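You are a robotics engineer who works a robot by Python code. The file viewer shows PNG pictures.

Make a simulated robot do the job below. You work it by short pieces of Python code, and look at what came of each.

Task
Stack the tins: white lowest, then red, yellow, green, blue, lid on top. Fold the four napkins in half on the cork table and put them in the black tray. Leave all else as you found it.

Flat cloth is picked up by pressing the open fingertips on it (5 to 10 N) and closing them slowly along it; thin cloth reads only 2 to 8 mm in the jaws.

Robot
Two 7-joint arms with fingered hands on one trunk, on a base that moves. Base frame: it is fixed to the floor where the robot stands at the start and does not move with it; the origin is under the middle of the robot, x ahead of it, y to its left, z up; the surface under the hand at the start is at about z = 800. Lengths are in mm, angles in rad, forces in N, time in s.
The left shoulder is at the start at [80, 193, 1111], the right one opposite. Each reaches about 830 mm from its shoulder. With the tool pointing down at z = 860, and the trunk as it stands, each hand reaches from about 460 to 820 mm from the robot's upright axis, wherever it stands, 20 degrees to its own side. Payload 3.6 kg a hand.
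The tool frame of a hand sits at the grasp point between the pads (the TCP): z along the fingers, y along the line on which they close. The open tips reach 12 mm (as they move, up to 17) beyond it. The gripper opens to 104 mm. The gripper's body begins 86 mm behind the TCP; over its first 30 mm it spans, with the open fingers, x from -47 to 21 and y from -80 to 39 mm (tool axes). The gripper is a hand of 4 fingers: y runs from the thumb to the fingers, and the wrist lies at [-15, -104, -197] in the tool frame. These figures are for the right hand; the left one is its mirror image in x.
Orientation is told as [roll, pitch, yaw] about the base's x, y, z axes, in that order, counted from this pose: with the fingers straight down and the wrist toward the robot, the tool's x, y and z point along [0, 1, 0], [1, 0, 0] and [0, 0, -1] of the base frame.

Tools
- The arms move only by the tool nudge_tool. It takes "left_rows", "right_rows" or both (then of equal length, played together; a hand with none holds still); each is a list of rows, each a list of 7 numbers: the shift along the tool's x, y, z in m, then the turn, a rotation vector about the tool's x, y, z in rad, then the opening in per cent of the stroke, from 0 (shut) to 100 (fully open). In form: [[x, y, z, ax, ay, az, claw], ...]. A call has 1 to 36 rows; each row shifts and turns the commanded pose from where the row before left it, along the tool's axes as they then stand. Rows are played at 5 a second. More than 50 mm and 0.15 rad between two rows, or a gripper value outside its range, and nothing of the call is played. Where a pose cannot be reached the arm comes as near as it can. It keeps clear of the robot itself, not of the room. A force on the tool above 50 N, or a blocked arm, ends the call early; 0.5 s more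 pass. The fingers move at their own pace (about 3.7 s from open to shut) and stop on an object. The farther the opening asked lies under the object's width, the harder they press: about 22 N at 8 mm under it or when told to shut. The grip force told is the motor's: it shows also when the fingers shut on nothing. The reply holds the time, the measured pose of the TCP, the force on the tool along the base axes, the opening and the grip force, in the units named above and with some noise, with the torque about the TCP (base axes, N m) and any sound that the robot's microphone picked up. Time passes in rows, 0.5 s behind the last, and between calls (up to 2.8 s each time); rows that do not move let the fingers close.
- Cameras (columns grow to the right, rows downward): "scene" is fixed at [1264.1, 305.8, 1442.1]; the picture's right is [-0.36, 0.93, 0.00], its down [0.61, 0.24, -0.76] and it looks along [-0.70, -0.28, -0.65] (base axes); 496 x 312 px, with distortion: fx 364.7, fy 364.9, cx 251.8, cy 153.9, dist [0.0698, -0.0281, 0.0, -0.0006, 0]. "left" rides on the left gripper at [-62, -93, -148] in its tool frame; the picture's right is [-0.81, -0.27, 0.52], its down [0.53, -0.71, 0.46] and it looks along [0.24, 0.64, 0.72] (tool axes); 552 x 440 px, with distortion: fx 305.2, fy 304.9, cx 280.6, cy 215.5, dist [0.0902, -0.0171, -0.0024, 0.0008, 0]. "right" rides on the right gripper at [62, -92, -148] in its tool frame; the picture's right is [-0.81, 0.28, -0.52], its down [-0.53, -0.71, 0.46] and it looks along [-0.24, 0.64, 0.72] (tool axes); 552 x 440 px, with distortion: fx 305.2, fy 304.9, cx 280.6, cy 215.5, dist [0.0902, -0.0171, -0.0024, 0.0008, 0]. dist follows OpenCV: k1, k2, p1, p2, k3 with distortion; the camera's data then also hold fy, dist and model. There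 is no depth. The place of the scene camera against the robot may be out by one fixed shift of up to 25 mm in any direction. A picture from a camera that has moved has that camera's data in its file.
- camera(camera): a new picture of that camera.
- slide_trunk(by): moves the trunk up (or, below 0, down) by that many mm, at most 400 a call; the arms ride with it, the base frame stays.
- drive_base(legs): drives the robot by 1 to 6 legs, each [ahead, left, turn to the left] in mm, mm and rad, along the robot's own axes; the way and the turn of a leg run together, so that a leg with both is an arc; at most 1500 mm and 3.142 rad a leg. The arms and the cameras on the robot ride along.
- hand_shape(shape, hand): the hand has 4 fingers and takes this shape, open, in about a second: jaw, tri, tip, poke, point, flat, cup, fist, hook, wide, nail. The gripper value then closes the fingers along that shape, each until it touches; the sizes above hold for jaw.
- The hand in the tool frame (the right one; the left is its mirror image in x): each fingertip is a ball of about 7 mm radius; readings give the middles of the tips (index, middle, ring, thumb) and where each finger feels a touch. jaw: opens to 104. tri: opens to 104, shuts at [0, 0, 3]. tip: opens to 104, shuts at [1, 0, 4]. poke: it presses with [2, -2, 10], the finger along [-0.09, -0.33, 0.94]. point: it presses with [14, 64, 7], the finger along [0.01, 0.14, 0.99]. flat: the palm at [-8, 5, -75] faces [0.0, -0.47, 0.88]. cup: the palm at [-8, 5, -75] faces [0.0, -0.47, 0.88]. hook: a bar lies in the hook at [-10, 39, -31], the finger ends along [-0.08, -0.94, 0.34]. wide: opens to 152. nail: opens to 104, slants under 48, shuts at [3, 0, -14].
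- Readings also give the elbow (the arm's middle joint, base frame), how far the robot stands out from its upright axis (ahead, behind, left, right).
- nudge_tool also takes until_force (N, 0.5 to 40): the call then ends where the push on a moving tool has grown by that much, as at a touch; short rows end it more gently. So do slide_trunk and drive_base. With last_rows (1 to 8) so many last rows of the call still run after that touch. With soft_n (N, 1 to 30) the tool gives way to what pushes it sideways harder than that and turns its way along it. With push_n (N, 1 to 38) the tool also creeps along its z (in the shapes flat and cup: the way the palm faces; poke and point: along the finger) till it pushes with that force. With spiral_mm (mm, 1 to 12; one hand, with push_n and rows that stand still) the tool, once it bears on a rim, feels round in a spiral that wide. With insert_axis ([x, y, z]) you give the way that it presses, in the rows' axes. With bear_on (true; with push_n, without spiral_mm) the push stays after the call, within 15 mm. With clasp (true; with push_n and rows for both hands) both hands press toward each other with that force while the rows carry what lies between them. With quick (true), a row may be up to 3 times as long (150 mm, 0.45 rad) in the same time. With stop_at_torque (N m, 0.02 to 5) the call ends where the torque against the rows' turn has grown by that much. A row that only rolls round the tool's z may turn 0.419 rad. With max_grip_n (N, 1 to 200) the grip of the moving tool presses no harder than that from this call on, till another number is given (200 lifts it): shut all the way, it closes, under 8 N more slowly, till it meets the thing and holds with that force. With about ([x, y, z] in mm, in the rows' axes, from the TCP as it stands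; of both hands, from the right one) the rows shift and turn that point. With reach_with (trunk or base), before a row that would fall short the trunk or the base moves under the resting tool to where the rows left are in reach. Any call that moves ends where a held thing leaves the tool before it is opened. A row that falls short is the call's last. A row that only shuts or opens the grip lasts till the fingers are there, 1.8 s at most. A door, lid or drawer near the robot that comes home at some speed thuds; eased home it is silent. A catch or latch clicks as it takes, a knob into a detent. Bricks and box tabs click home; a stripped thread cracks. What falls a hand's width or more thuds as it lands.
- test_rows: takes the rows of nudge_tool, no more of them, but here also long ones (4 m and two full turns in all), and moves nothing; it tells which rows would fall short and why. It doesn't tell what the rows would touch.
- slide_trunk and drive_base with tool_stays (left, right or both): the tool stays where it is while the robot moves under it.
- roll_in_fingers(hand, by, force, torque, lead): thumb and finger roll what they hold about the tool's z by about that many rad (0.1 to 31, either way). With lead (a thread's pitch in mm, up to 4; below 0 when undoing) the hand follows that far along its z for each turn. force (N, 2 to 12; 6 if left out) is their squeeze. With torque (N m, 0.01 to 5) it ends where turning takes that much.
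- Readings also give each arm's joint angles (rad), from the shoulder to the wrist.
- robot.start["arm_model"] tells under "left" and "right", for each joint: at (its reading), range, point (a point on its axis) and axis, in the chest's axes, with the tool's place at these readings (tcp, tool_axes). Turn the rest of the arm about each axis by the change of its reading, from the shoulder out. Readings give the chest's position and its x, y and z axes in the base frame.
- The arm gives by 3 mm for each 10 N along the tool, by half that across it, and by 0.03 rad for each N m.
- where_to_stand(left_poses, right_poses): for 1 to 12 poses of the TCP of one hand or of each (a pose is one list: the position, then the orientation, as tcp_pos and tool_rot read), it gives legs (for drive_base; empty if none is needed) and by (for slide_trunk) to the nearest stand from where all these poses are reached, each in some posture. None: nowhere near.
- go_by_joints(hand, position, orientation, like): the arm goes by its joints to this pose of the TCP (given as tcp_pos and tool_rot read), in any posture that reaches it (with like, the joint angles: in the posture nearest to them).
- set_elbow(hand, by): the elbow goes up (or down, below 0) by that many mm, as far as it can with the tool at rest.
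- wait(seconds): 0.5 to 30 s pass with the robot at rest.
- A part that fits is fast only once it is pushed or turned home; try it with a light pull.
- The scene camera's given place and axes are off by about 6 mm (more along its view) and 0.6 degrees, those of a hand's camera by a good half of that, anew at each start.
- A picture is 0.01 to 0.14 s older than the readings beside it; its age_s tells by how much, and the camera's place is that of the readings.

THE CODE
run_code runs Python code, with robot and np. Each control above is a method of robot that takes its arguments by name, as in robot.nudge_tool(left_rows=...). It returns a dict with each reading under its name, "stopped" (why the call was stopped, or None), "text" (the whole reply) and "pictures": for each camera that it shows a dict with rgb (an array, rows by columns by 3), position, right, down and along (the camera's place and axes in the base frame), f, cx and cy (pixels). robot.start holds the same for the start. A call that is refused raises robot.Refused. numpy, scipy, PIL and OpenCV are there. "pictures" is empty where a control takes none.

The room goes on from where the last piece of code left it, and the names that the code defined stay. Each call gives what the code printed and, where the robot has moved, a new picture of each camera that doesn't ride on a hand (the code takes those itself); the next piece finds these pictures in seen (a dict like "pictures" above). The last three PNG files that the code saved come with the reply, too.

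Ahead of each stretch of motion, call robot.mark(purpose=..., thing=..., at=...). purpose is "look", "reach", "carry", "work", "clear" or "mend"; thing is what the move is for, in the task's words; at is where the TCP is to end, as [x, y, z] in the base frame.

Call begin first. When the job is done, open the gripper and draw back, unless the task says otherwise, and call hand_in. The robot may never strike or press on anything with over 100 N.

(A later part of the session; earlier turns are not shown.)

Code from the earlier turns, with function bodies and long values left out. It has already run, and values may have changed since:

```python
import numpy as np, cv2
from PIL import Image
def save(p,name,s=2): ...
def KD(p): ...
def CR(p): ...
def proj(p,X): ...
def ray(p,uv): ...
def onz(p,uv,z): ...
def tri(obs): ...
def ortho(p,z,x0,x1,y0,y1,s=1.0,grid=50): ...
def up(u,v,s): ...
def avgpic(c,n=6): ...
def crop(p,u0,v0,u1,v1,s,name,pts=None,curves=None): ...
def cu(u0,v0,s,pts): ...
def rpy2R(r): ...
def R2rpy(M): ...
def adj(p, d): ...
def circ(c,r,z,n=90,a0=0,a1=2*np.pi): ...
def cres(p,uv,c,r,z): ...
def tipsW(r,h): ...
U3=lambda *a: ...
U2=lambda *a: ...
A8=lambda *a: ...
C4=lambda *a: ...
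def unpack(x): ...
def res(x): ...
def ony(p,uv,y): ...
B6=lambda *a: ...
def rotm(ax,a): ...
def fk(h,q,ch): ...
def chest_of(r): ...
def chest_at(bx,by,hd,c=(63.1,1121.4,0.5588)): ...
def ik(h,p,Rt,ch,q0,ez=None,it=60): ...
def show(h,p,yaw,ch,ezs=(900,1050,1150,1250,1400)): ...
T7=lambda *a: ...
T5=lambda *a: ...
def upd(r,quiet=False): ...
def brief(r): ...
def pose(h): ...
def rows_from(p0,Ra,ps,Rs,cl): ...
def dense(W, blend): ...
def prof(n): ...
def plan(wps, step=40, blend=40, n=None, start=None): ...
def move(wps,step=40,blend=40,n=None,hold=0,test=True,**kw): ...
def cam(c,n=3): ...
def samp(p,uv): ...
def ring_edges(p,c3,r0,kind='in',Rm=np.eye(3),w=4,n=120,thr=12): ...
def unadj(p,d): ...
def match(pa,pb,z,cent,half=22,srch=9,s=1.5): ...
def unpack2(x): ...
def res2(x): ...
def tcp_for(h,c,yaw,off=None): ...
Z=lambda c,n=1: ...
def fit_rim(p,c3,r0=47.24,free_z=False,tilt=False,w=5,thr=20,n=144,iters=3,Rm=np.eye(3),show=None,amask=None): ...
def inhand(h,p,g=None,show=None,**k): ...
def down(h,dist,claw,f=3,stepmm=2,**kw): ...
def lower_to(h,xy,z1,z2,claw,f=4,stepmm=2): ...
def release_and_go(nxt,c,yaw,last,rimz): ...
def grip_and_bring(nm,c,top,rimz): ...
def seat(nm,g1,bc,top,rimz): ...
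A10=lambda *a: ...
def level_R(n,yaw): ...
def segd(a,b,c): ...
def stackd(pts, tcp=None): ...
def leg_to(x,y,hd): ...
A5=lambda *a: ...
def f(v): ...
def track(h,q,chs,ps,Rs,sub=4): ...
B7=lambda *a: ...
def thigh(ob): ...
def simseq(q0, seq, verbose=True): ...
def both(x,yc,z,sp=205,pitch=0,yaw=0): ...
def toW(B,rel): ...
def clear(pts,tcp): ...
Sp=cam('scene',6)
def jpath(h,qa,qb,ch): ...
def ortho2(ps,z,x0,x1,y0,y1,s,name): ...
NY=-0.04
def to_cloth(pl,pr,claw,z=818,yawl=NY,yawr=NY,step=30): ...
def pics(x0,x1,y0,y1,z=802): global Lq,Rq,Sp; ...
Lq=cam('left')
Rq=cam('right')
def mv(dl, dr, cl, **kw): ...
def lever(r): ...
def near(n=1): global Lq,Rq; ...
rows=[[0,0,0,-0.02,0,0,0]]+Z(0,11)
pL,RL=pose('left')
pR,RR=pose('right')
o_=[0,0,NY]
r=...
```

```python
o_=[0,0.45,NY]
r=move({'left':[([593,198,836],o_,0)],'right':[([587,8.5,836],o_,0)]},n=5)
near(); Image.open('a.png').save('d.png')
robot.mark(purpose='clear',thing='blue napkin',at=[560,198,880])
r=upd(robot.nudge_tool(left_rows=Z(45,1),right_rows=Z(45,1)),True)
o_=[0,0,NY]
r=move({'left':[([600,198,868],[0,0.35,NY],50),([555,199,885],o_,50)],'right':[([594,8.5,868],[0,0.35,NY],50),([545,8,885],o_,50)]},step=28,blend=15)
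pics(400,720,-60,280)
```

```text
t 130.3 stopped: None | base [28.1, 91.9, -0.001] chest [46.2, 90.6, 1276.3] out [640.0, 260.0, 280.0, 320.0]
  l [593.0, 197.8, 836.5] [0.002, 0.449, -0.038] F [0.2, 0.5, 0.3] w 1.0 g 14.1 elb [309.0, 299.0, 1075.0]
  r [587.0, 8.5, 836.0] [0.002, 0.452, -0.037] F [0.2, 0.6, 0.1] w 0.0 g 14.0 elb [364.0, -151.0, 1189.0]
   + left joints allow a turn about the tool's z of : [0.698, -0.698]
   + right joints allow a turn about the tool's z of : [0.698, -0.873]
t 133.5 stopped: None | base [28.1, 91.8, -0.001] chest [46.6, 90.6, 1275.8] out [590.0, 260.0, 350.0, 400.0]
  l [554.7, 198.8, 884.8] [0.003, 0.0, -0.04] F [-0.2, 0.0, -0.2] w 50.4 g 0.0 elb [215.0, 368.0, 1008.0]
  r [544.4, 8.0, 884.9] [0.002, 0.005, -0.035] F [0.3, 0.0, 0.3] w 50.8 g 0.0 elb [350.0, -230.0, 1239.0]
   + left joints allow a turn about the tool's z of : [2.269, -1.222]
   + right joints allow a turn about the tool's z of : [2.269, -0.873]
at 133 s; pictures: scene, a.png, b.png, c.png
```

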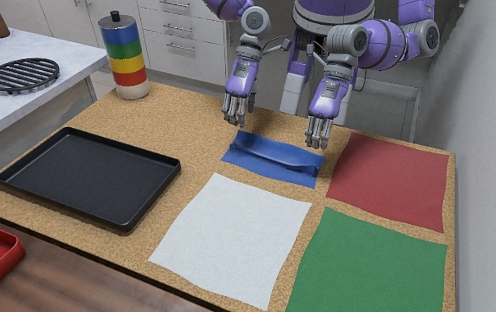

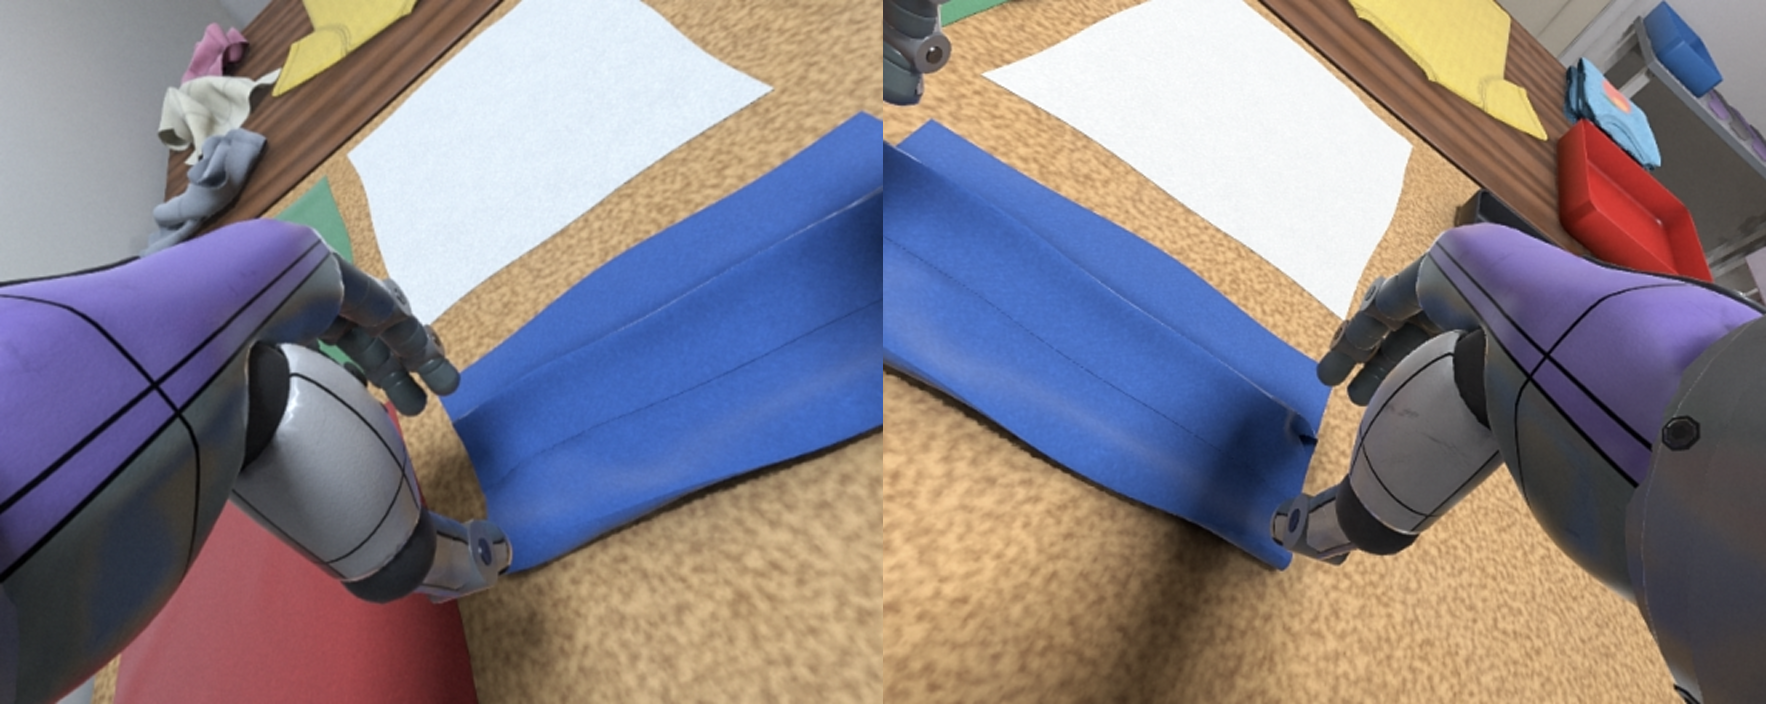

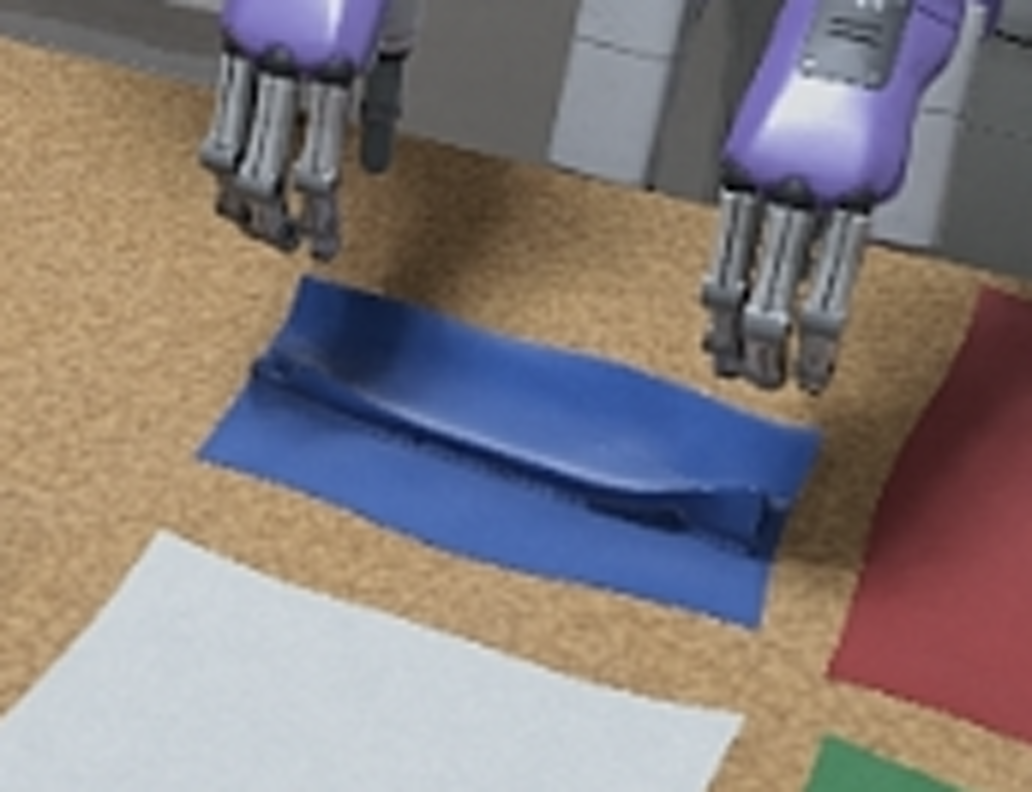

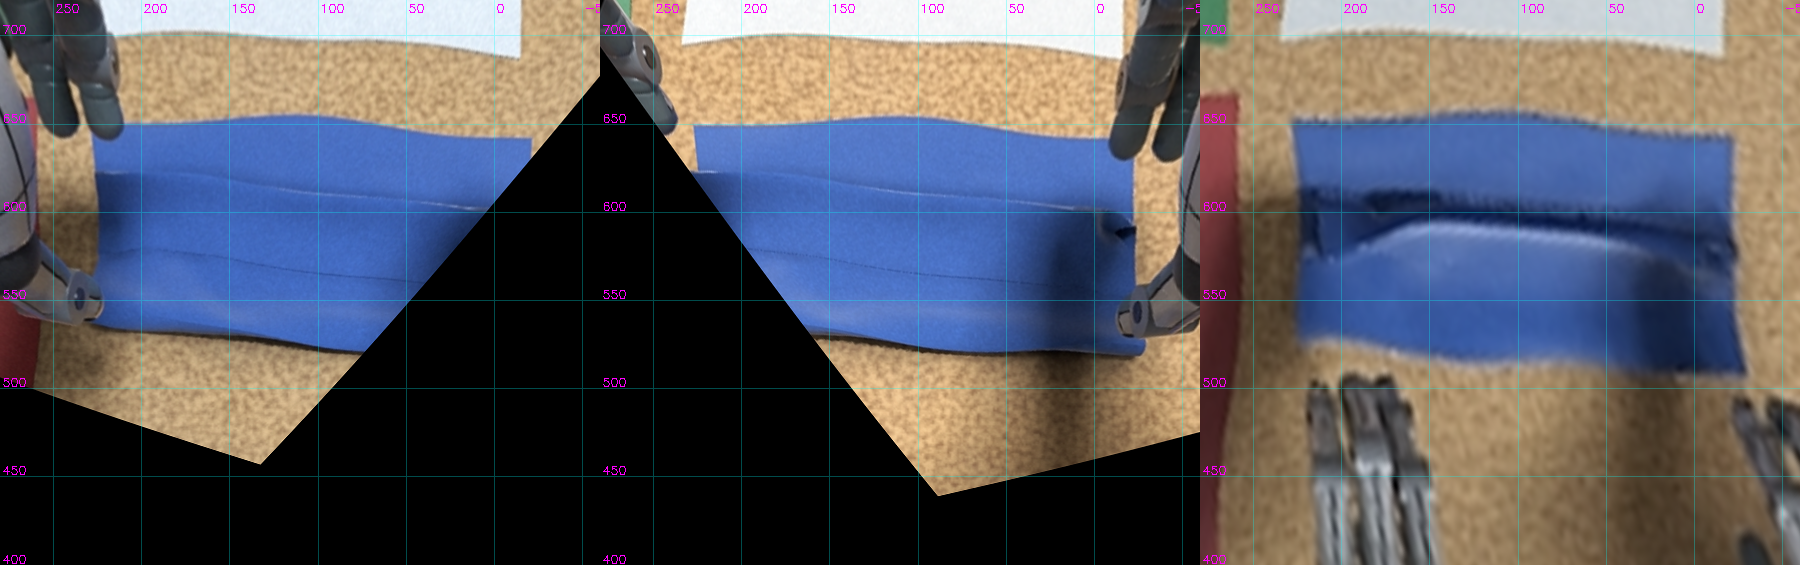

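```python
Rs=rpy2R([0,-0.12,NY]); nail=Rs@np.array([0,-38.5,12.]); print(nail)
th=lambda x,y,z:np.array([x,y,z])-nail
o_=[0,-0.12,NY]
robot.mark(purpose='mend',thing='blue napkin',at=list(th(650,197,805)))
r=move({'left':[(th(562,199,850),o_,52),(th(562,199,806),o_,52),(th(612,197,805.5),o_,52)],
        'right':[(th(545,8,850),o_,52),(th(545,8,806),o_,52),(th(597,6,805.5),o_,52)]},step=13,blend=8,until_force=None) if False else move({'left':[(th(562,199,850),o_,52),(th(562,199,806),o_,52),(th(612,197,805.5),o_,52)],
        'right':[(th(545,8,850),o_,52),(th(545,8,806),o_,52),(th(597,6,805.5),o_,52)]},step=13,blend=8)
pics(400,720,-60,280)
```

```text
[-36.757   1.471 -16.523]
t 136.6 stopped: None | base [28.1, 91.8, -0.001] chest [46.4, 90.6, 1276.1] out [680.0, 260.0, 310.0, 350.0]
  l [648.7, 195.1, 822.0] [-0.002, -0.121, -0.04] F [-0.2, -0.3, 0.0] w 53.2 g 0.1 elb [255.1, 325.9, 1025.0]
  r [634.3, 4.0, 822.6] [-0.002, -0.124, -0.042] F [0.1, 0.0, 0.3] w 52.8 g 0.1 elb [357.0, -178.0, 1184.0]
   + left joints allow a turn about the tool's z of : [1.222, -1.222]
   + right joints allow a turn about the tool's z of : [1.222, -1.396]
at 137 s; pictures: scene, a.png, b.png, c.png
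```

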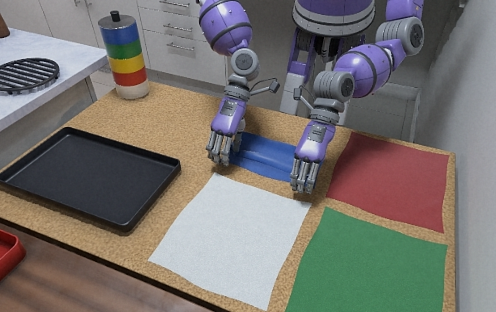

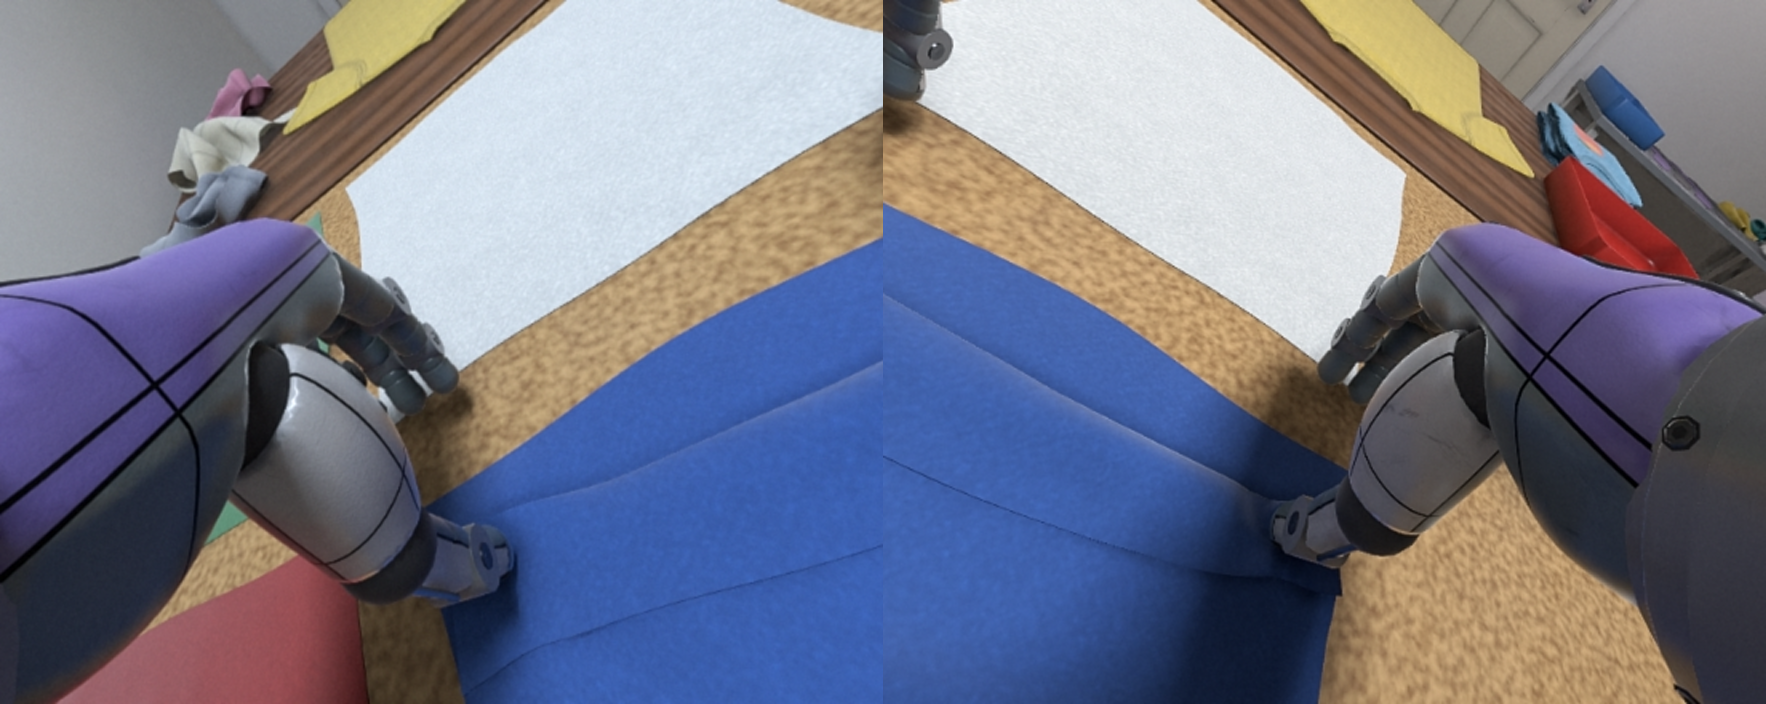

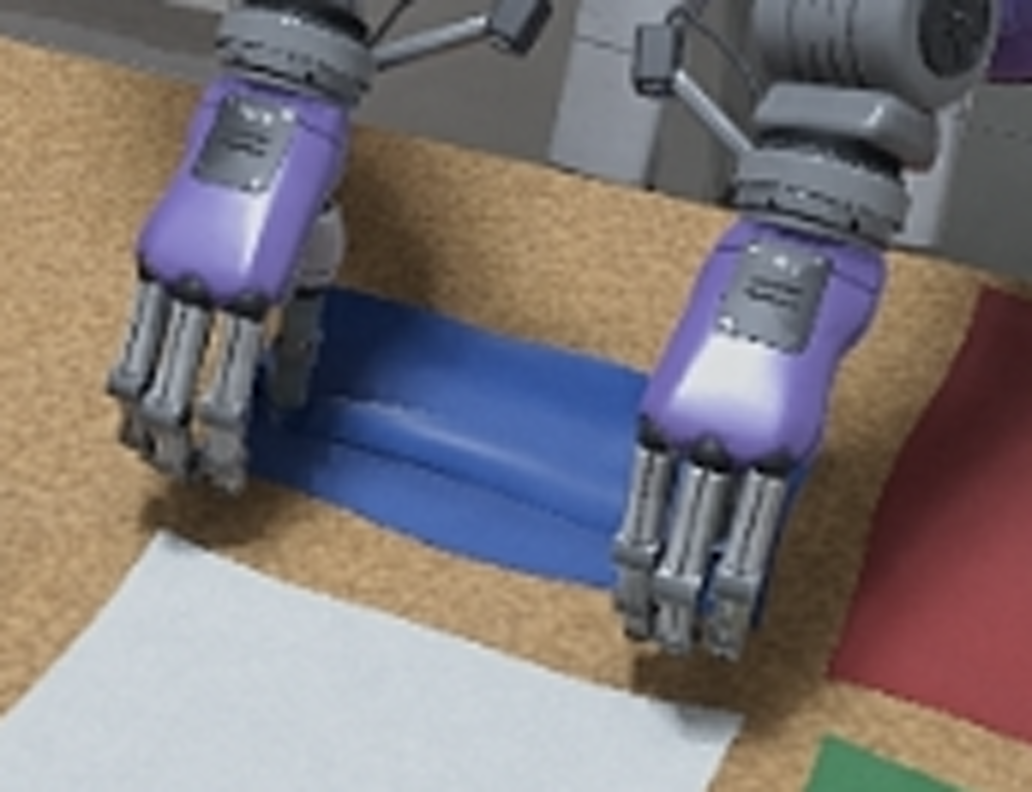

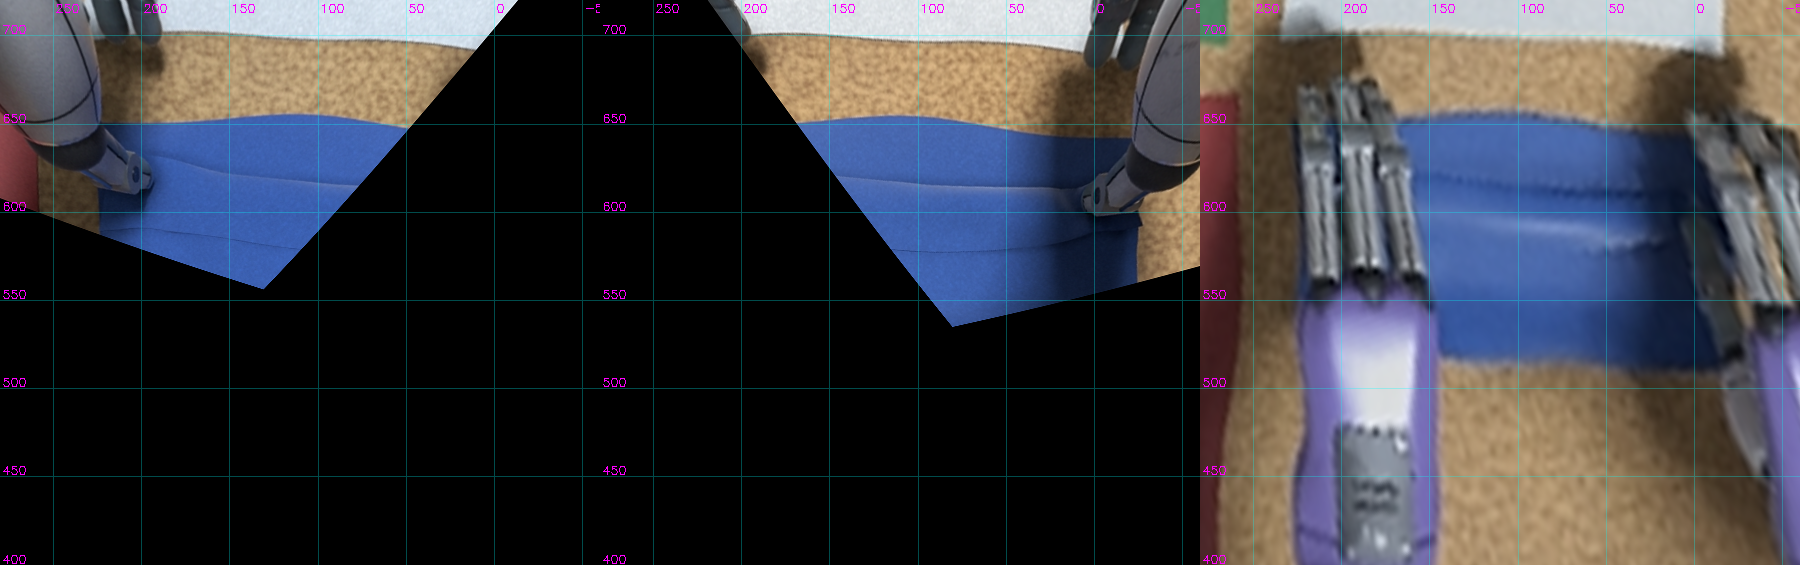

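```python
o_=[0,-0.14,NY]
r=move({'left':[(th(652,195,805),o_,52)],'right':[(th(644,4,805),o_,52)]},step=12)
near(); Image.open('a.png').save('d.png')
o_=[0,0,NY]
r=move({'left':[(th(655,195,850),[0,-0.14,NY],52),([560,199,885],o_,45)],'right':[(th(647,4,850),[0,-0.14,NY],52),([548,8,885],o_,45)]},step=30,blend=20)
pics(400,720,-60,280)
```

```text
t 138.2 stopped: None | base [28.1, 91.9, -0.001] chest [46.4, 90.6, 1276.1] out [720.0, 260.0, 280.0, 320.0]
  l [689.5, 192.9, 821.7] [-0.005, -0.134, -0.04] F [-0.2, -0.3, 0.2] w 53.2 g 0.1 elb [289.0, 303.0, 1052.0]
  r [680.9, 2.8, 821.7] [0.005, -0.138, -0.042] F [0.1, 0.1, 0.2] w 52.8 g 0.1 elb [360.0, -146.0, 1171.0]
   + left joints allow a turn about the tool's z of : [0.698, -0.873]
   + right joints allow a turn about the tool's z of : [0.698, -0.524]
t 140.3 stopped: None | base [28.1, 91.8, -0.001] chest [46.5, 90.7, 1275.8] out [600.0, 260.0, 350.0, 390.0]
  l [558.4, 199.6, 883.9] [0.002, -0.004, -0.038] F [0.2, 0.1, 0.0] w 46.9 g 0.1 elb [217.0, 368.0, 1009.0]
  r [548.0, 7.8, 884.9] [-0.002, -0.002, -0.042] F [0.1, -0.1, -0.3] w 47.2 g 0.0 elb [350.0, -229.0, 1237.0]
   + left joints allow a turn about the tool's z of : [2.094, -1.222]
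   + right joints allow a turn about the tool's z of : [2.094, -0.873]
at 140 s; pictures: scene, a.png, b.png, c.png
```

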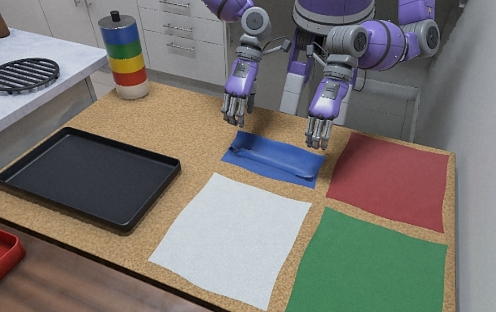

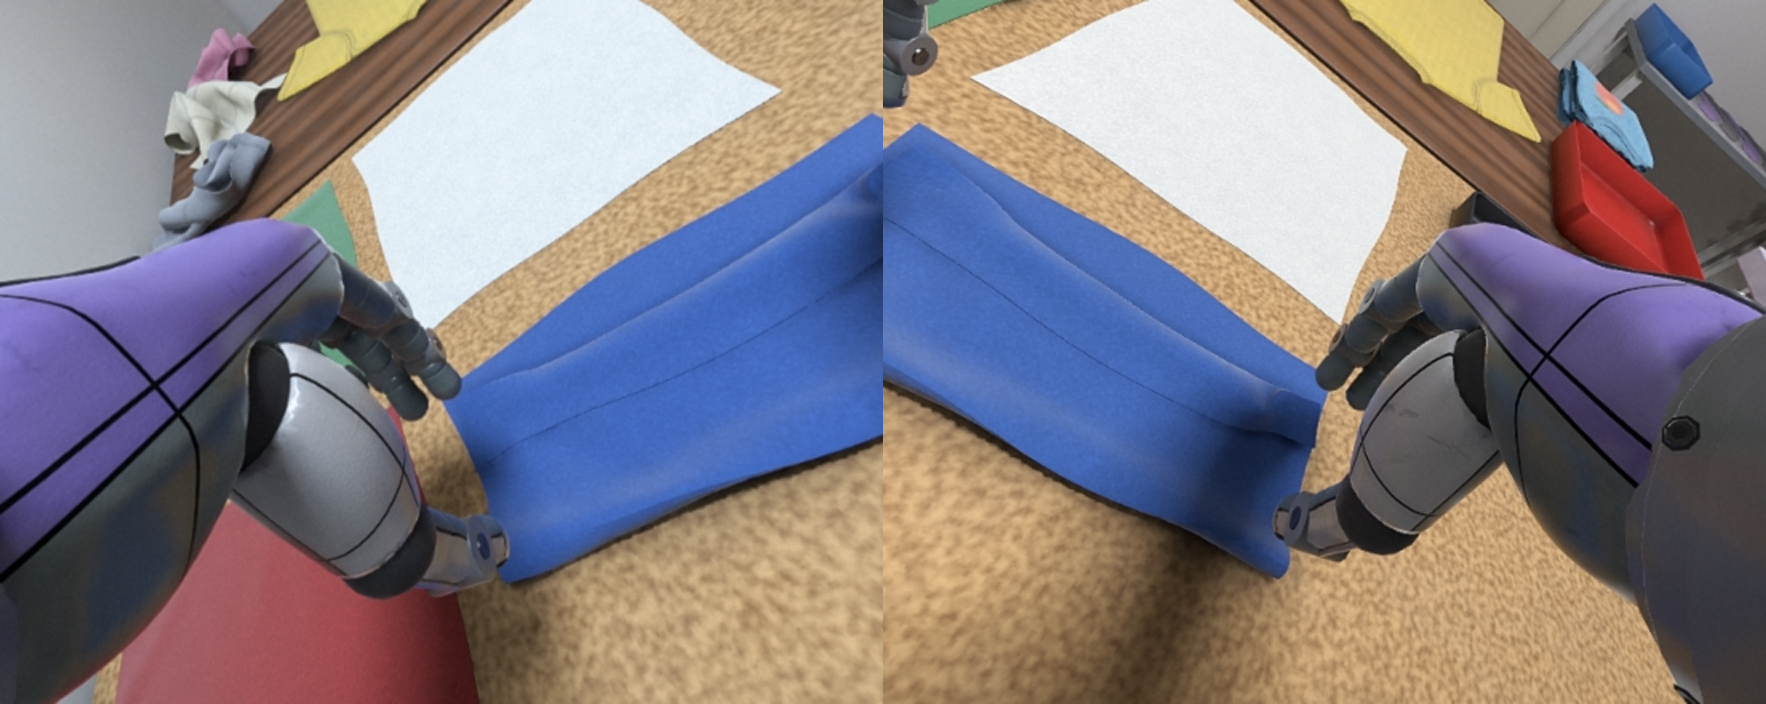

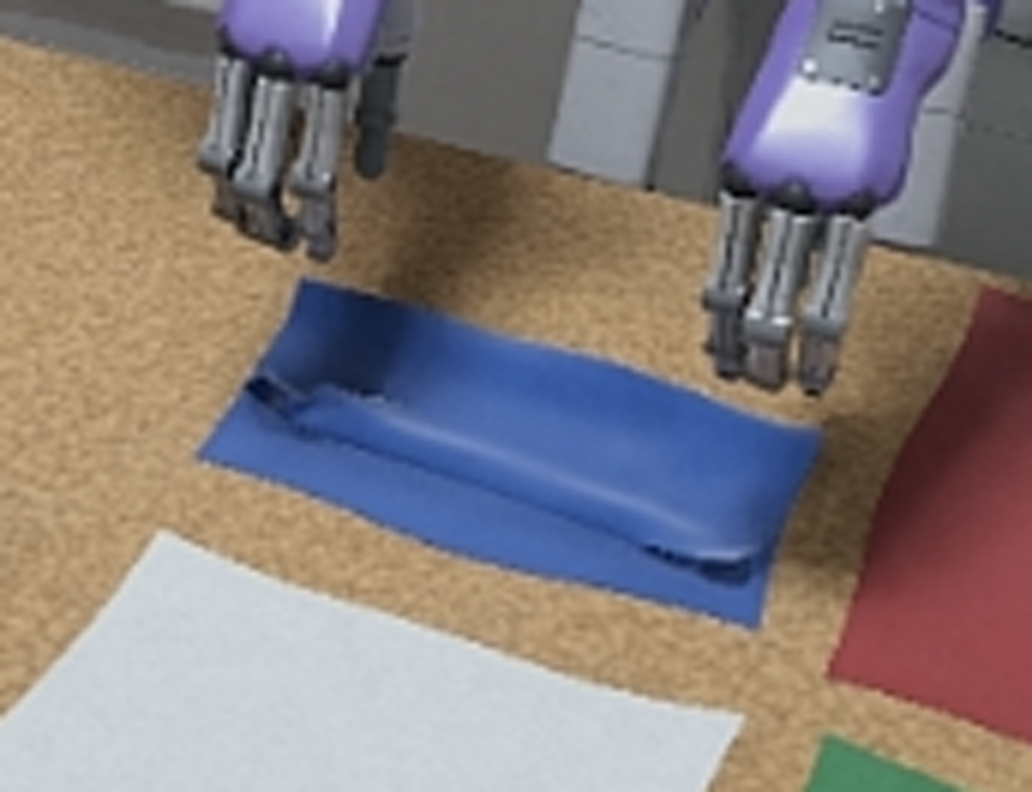

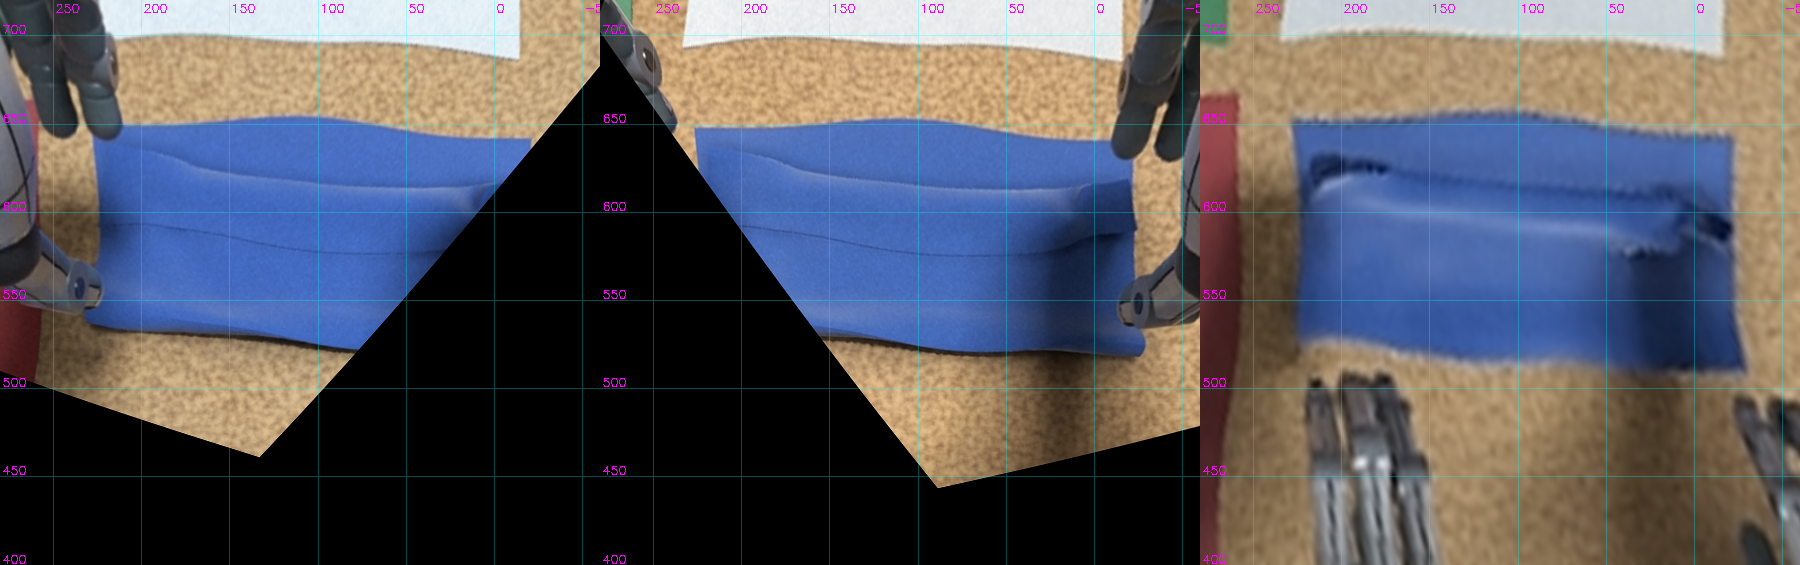

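```python
robot.mark(purpose='mend',thing='blue napkin',at=[549,199,813])
o_=[0,0.0,NY]
r=move({'left':[([549,199,850],o_,34),([549,199,819],o_,34)],'right':[([533,7,850],o_,34),([533,7,819],o_,34)]},step=20,blend=10)
r=upd(robot.nudge_tool(left_rows=Z(34,4),right_rows=Z(34,4),push_n=6)); print(lever(r))
near(); Image.open('a.png').save('b.png')
r=upd(robot.nudge_tool(left_rows=Z(0,1),right_rows=Z(0,1),push_n=6,max_grip_n=6)); print(lever(r)); print(r['left_fingertips'],r['right_fingertips'])
near()
```

```text
t 142.0 stopped: None | base [28.1, 91.9, -0.001] chest [46.4, 90.6, 1276.0] out [580.0, 260.0, 340.0, 380.0]
  l [550.2, 198.7, 819.3] [0.003, -0.002, -0.047] F [0.1, 0.1, 0.3] w 37.4 g 0.1 elb [196.0, 363.0, 997.0]
  r [533.0, 7.0, 818.8] [-0.002, 0.0, -0.04] F [0.0, 0.1, 0.4] w 33.6 g 0.0 elb [346.0, -218.0, 1192.0]
   + left joints allow a turn about the tool's z of : [1.92, -1.222]
   + right joints allow a turn about the tool's z of : [1.92, -2.269]
t 143.3 stopped: None | base [28.1, 91.9, -0.001] chest [45.5, 90.7, 1276.2] out [580.0, 260.0, 340.0, 380.0]
  l [550.9, 198.5, 812.4] [0.004, -0.009, -0.045] F [-0.2, 1.0, 5.8] w 36.4 g 0.0 elb [195.0, 361.0, 996.0]
  r [533.1, 7.4, 812.2] [0.0, -0.005, -0.042] F [-0.2, -0.6, 6.7] w 33.9 g 0.1 elb [345.0, -216.0, 1186.0]
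   + left_mean force : [0.08, 0.27, 1.75]
   + right_mean force : [-0.01, -0.15, 2.62]
   + right_touch : [None, None, None, [4.4, -27.7, 11.9]]
   + left joints allow a turn about the tool's z of : [1.92, -1.222]
   + right joints allow a turn about the tool's z of : [1.92, -2.094]
{'left': (np.float64(5.8), -19), 'right': (np.float64(6.7), -8)}
t 145.9 stopped: None | base [28.1, 91.8, -0.001] chest [45.3, 90.7, 1276.0] out [570.0, 260.0, 340.0, 380.0]
  l [550.2, 198.2, 813.6] [0.004, -0.009, -0.049] F [-0.1, -0.5, 6.5] w 0.0 g 5.6 elb [195.0, 361.0, 996.0]
  r [532.7, 8.3, 814.0] [0.0, -0.003, -0.04] F [-0.9, 0.5, 7.3] w 0.0 g 5.8 elb [346.0, -216.0, 1187.0]
   + left joints allow a turn about the tool's z of : [1.92, -1.222]
   + right joints allow a turn about the tool's z of : [1.92, -2.094]
{'left': (np.float64(6.5), -2), 'right': (np.float64(7.3), 1)}
[[-6.4, 10.2, 3.3], [10.7, 4.2, 5.4], [28.0, 1.8, 1.0], [-0.2, -6.1, 3.5]] [[6.1, 10.6, 4.9], [-10.5, 4.4, 5.1], [-26.8, 0.5, 0.3], [1.4, -6.7, 5.6]]
at 146 s; pictures: scene, b.png, a.png
```

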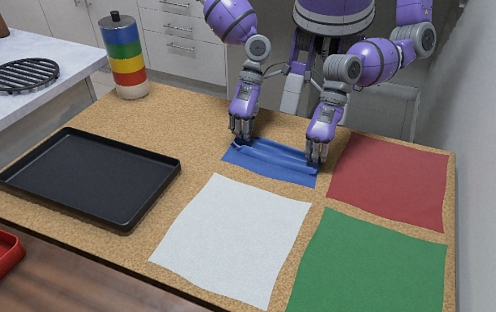

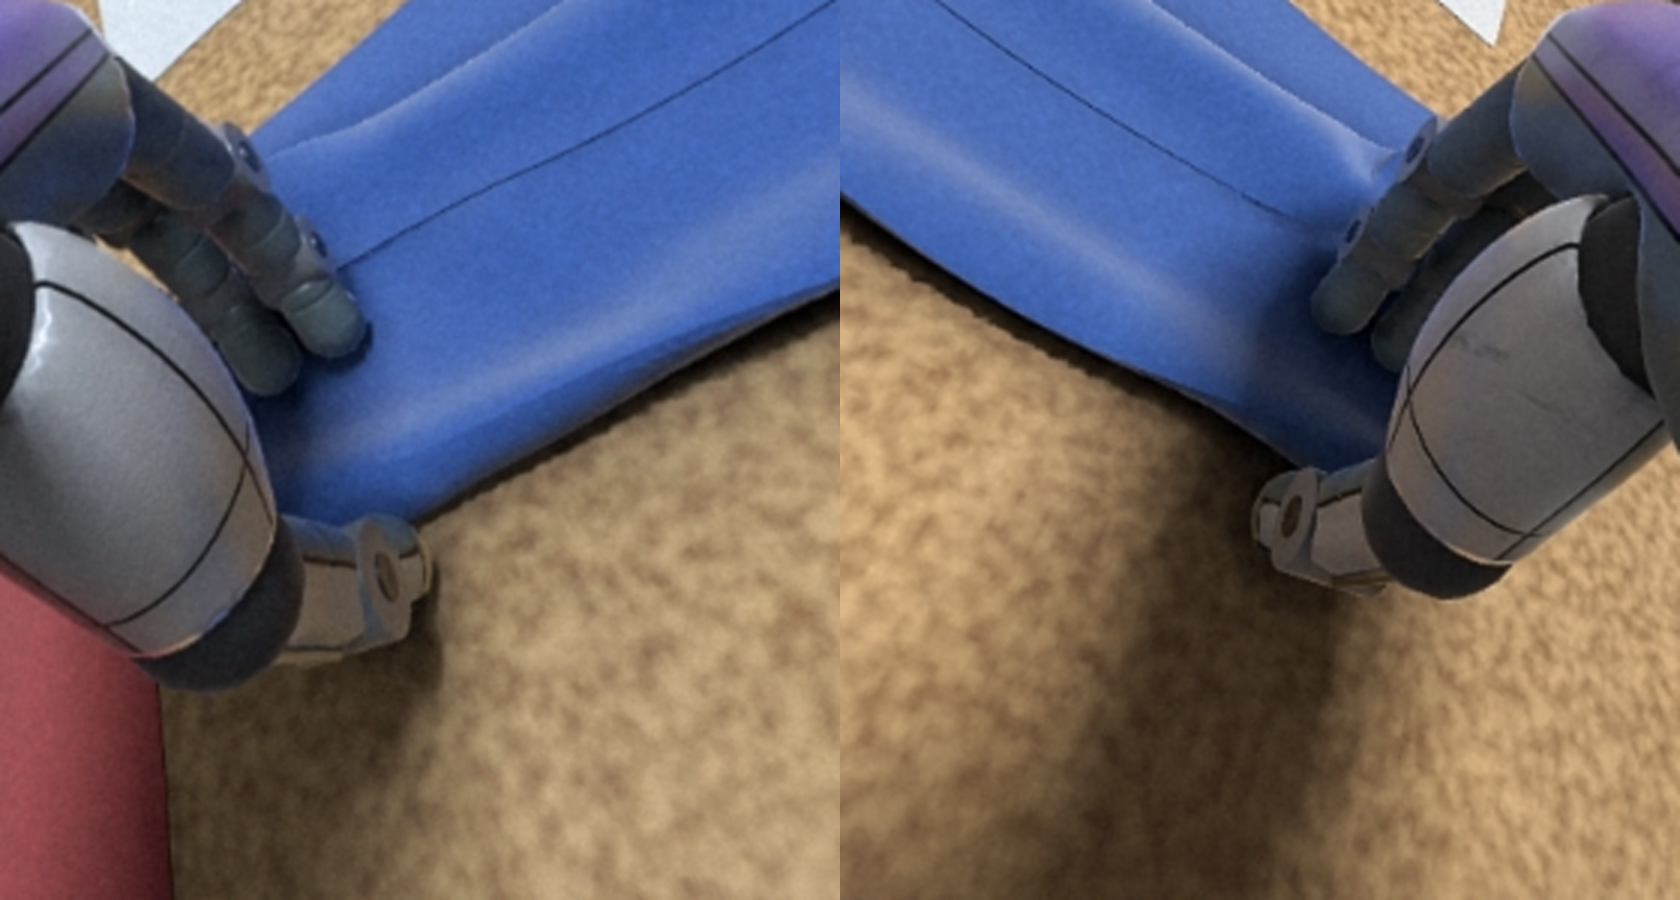

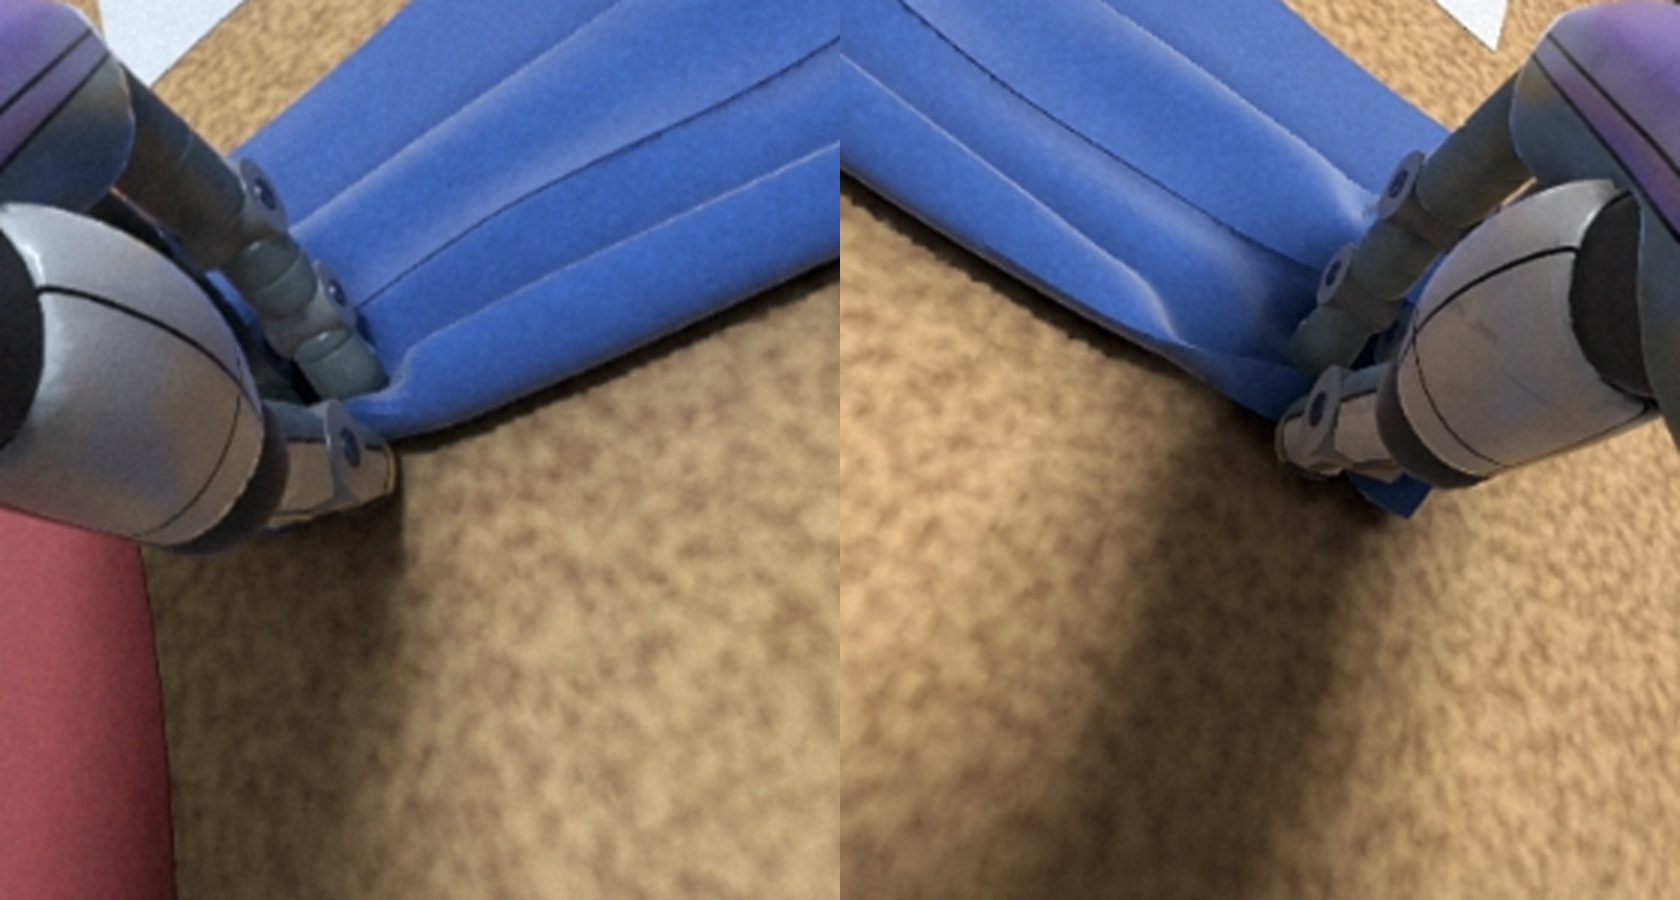

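```python
r=upd(robot.nudge_tool(left_rows=Z(0,2),right_rows=Z(0,2),max_grip_n=14),True); print(r['left_fingertips'],r['right_fingertips'])
robot.mark(purpose='mend',thing='blue napkin',at=[570,198,965])
o_=[0,0.0,NY]
r=move({'left':[([551,198,835],o_,0),([570,197,900],o_,0),([570,197,965],o_,0)],'right':[([534,8.5,835],o_,0),([561,7,900],o_,0),([561,7,965],o_,0)]},step=22,blend=20)
def hang(x0,x1,y0,y1):
    global Lq,Rq,Sp
    Lq=cam('left',1);Rq=cam('right',1);Sp=cam('scene',3)
    Image.fromarray(np.concatenate([cv2.resize(p['rgb'],None,fx=1.6,fy=1.6,interpolation=cv2.INTER_CUBIC) for p in (Lq,Rq)],1)).save('a.png')
    uv=proj(Sp,np.array([[x,y,zz] for x in (x0,x1) for y in (y0,y1) for zz in (790,1000)])); u0,v0=np.maximum(uv.min(0),0).astype(int); u1,v1=np.minimum(uv.max(0),[496,312]).astype(int)
    crop(Sp,u0,v0,u1,v1,max(2,int(1100/(u1-u0))),'b.png')
hang(520,640,-50,260)
```

```text
[[-5.1, 8.8, 2.5], [12.3, 4.4, 4.2], [28.0, 1.8, 1.0], [1.5, -6.3, 2.7]] [[6.0, 10.3, 3.3], [-11.4, 1.7, 5.6], [-26.8, 0.5, 0.3], [3.4, -2.4, 3.8]]
t 149.0 stopped: None | base [28.1, 91.9, -0.001] chest [46.7, 90.7, 1275.5] out [590.0, 260.0, 340.0, 410.0]
  l [570.7, 198.0, 961.8] [0.0, 0.005, -0.038] F [0.1, 0.0, -0.3] w 0.0 g 14.0 elb [252.0, 360.0, 1030.0]
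  r [561.3, 5.6, 962.6] [-0.002, 0.003, -0.038] F [-0.1, -0.1, -0.1] w 0.0 g 14.3 elb [346.0, -243.0, 1281.0]
   + left joints allow a turn about the tool's z of : [2.269, -1.047]
   + right joints allow a turn about the tool's z of : [2.269, -0.698]
at 150 s; pictures: scene, a.png, b.png
```

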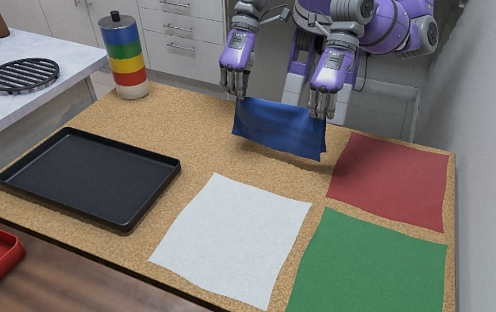

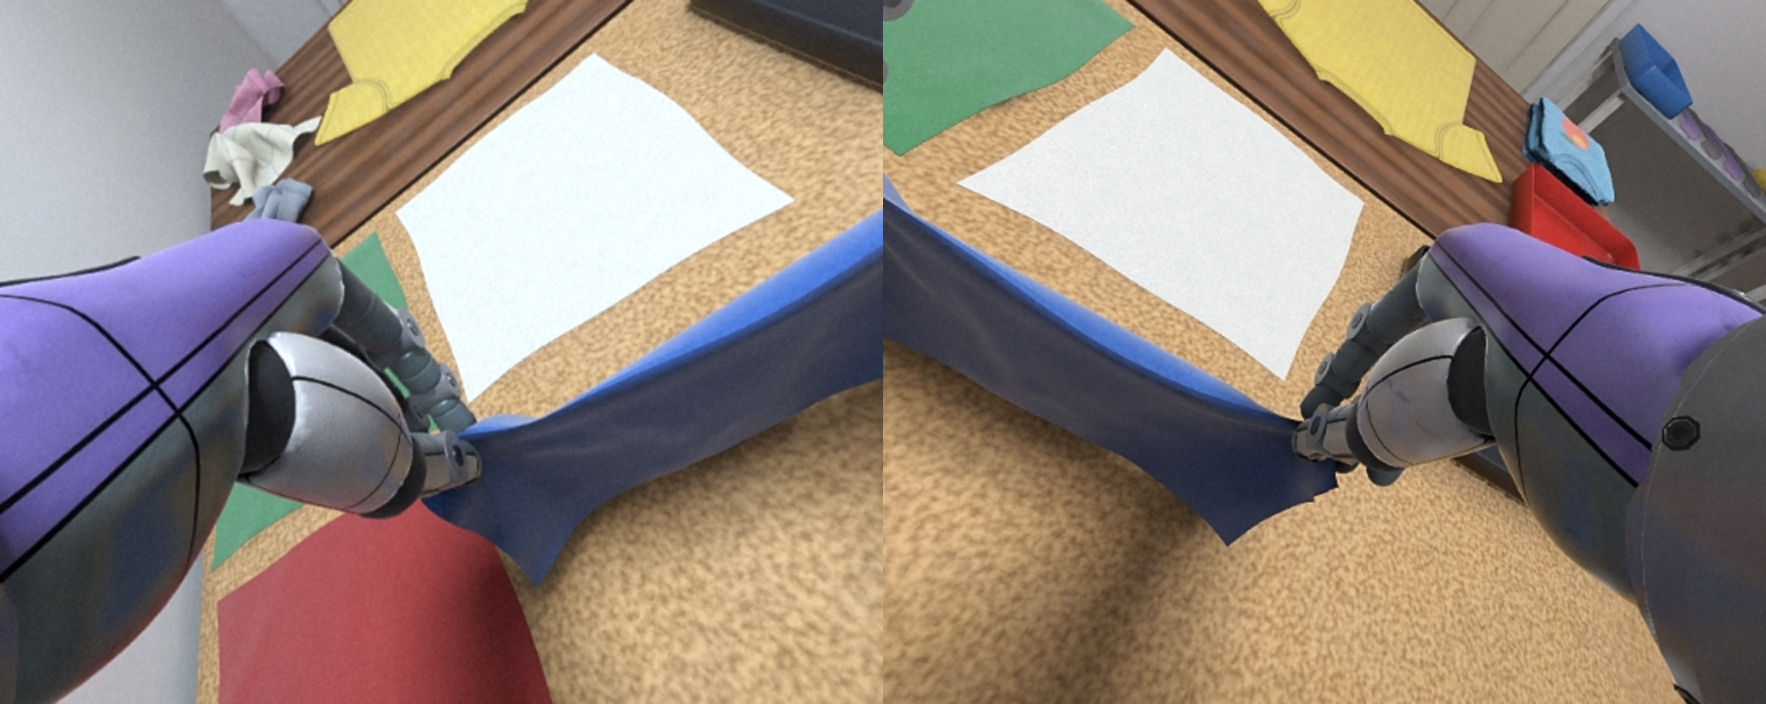

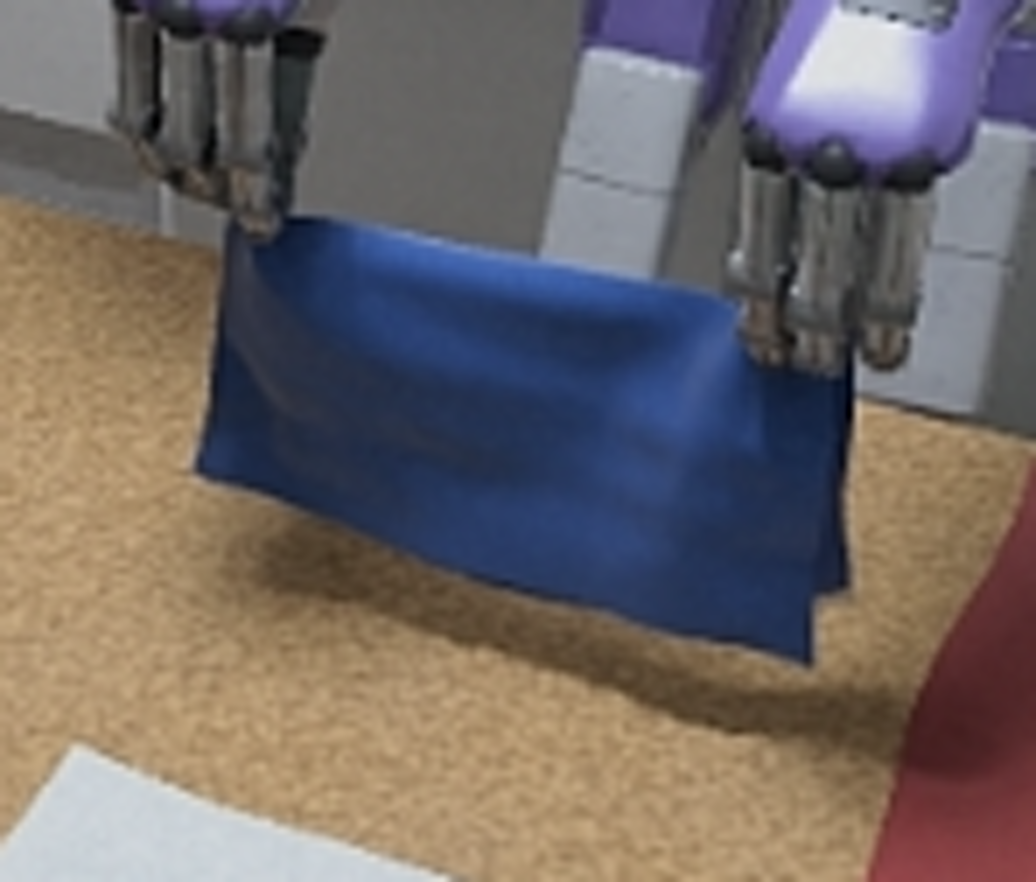

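```python
uv=proj(Sp,np.array([[x,y,zz] for x in (520,640) for y in (-50,260) for zz in (790,1000)])); u0,v0=np.maximum(uv.min(0),0).astype(int); u1,v1=np.minimum(uv.max(0),[496,312]).astype(int); s=max(2,int(1100/(u1-u0)))
Bq=lambda *a: cu(u0,v0,s,a); H16=lambda *a: cu(0,0,1.6,a)
print('near layer L',tri([(Lq,H16((538,585))[0]),(Sp,Bq((850,588))[0])]))
def onx(p,uv,x):
    d=ray(p,uv); t=(x-p['position'][0])/d[...,0]; return p['position']+d*t[...,None]
for y in (222,226): print('far layer L',ony(Sp,Bq((812,667)),y))
for y in (-18,-24): print('R corner scene',ony(Sp,Bq((194,470)),y))
print('R corner tri',tri([(Rq,H16((1228-883,545))[0]),(Sp,Bq((194,470))[0])]))
print('R cam corner',[onz(Rq,H16((1228-883,545)),z) for z in (820,830,840)])
```

```text
near layer L (array([551.54 , 226.829, 842.898]), [array([ 0.7, -0.7]), array([ 0.3, -0. ])])
far layer L [[585.332 222.    831.82 ]]
far layer L [[615.328 226.    858.653]]
R corner scene [[576.523 -18.    843.144]]
R corner scene [[564.099 -24.    832.378]]
R corner tri (array([554.05 , -22.294, 822.526]), [array([6.8, 1. ]), array([2.2, 0.9])])
R cam corner [array([[553.076, -16.391, 820.   ]]), array([[550.248, -13.43 , 830.   ]]), array([[547.419, -10.468, 840.   ]])]
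at 150 s; pictures: none, as the robot has not moved
```

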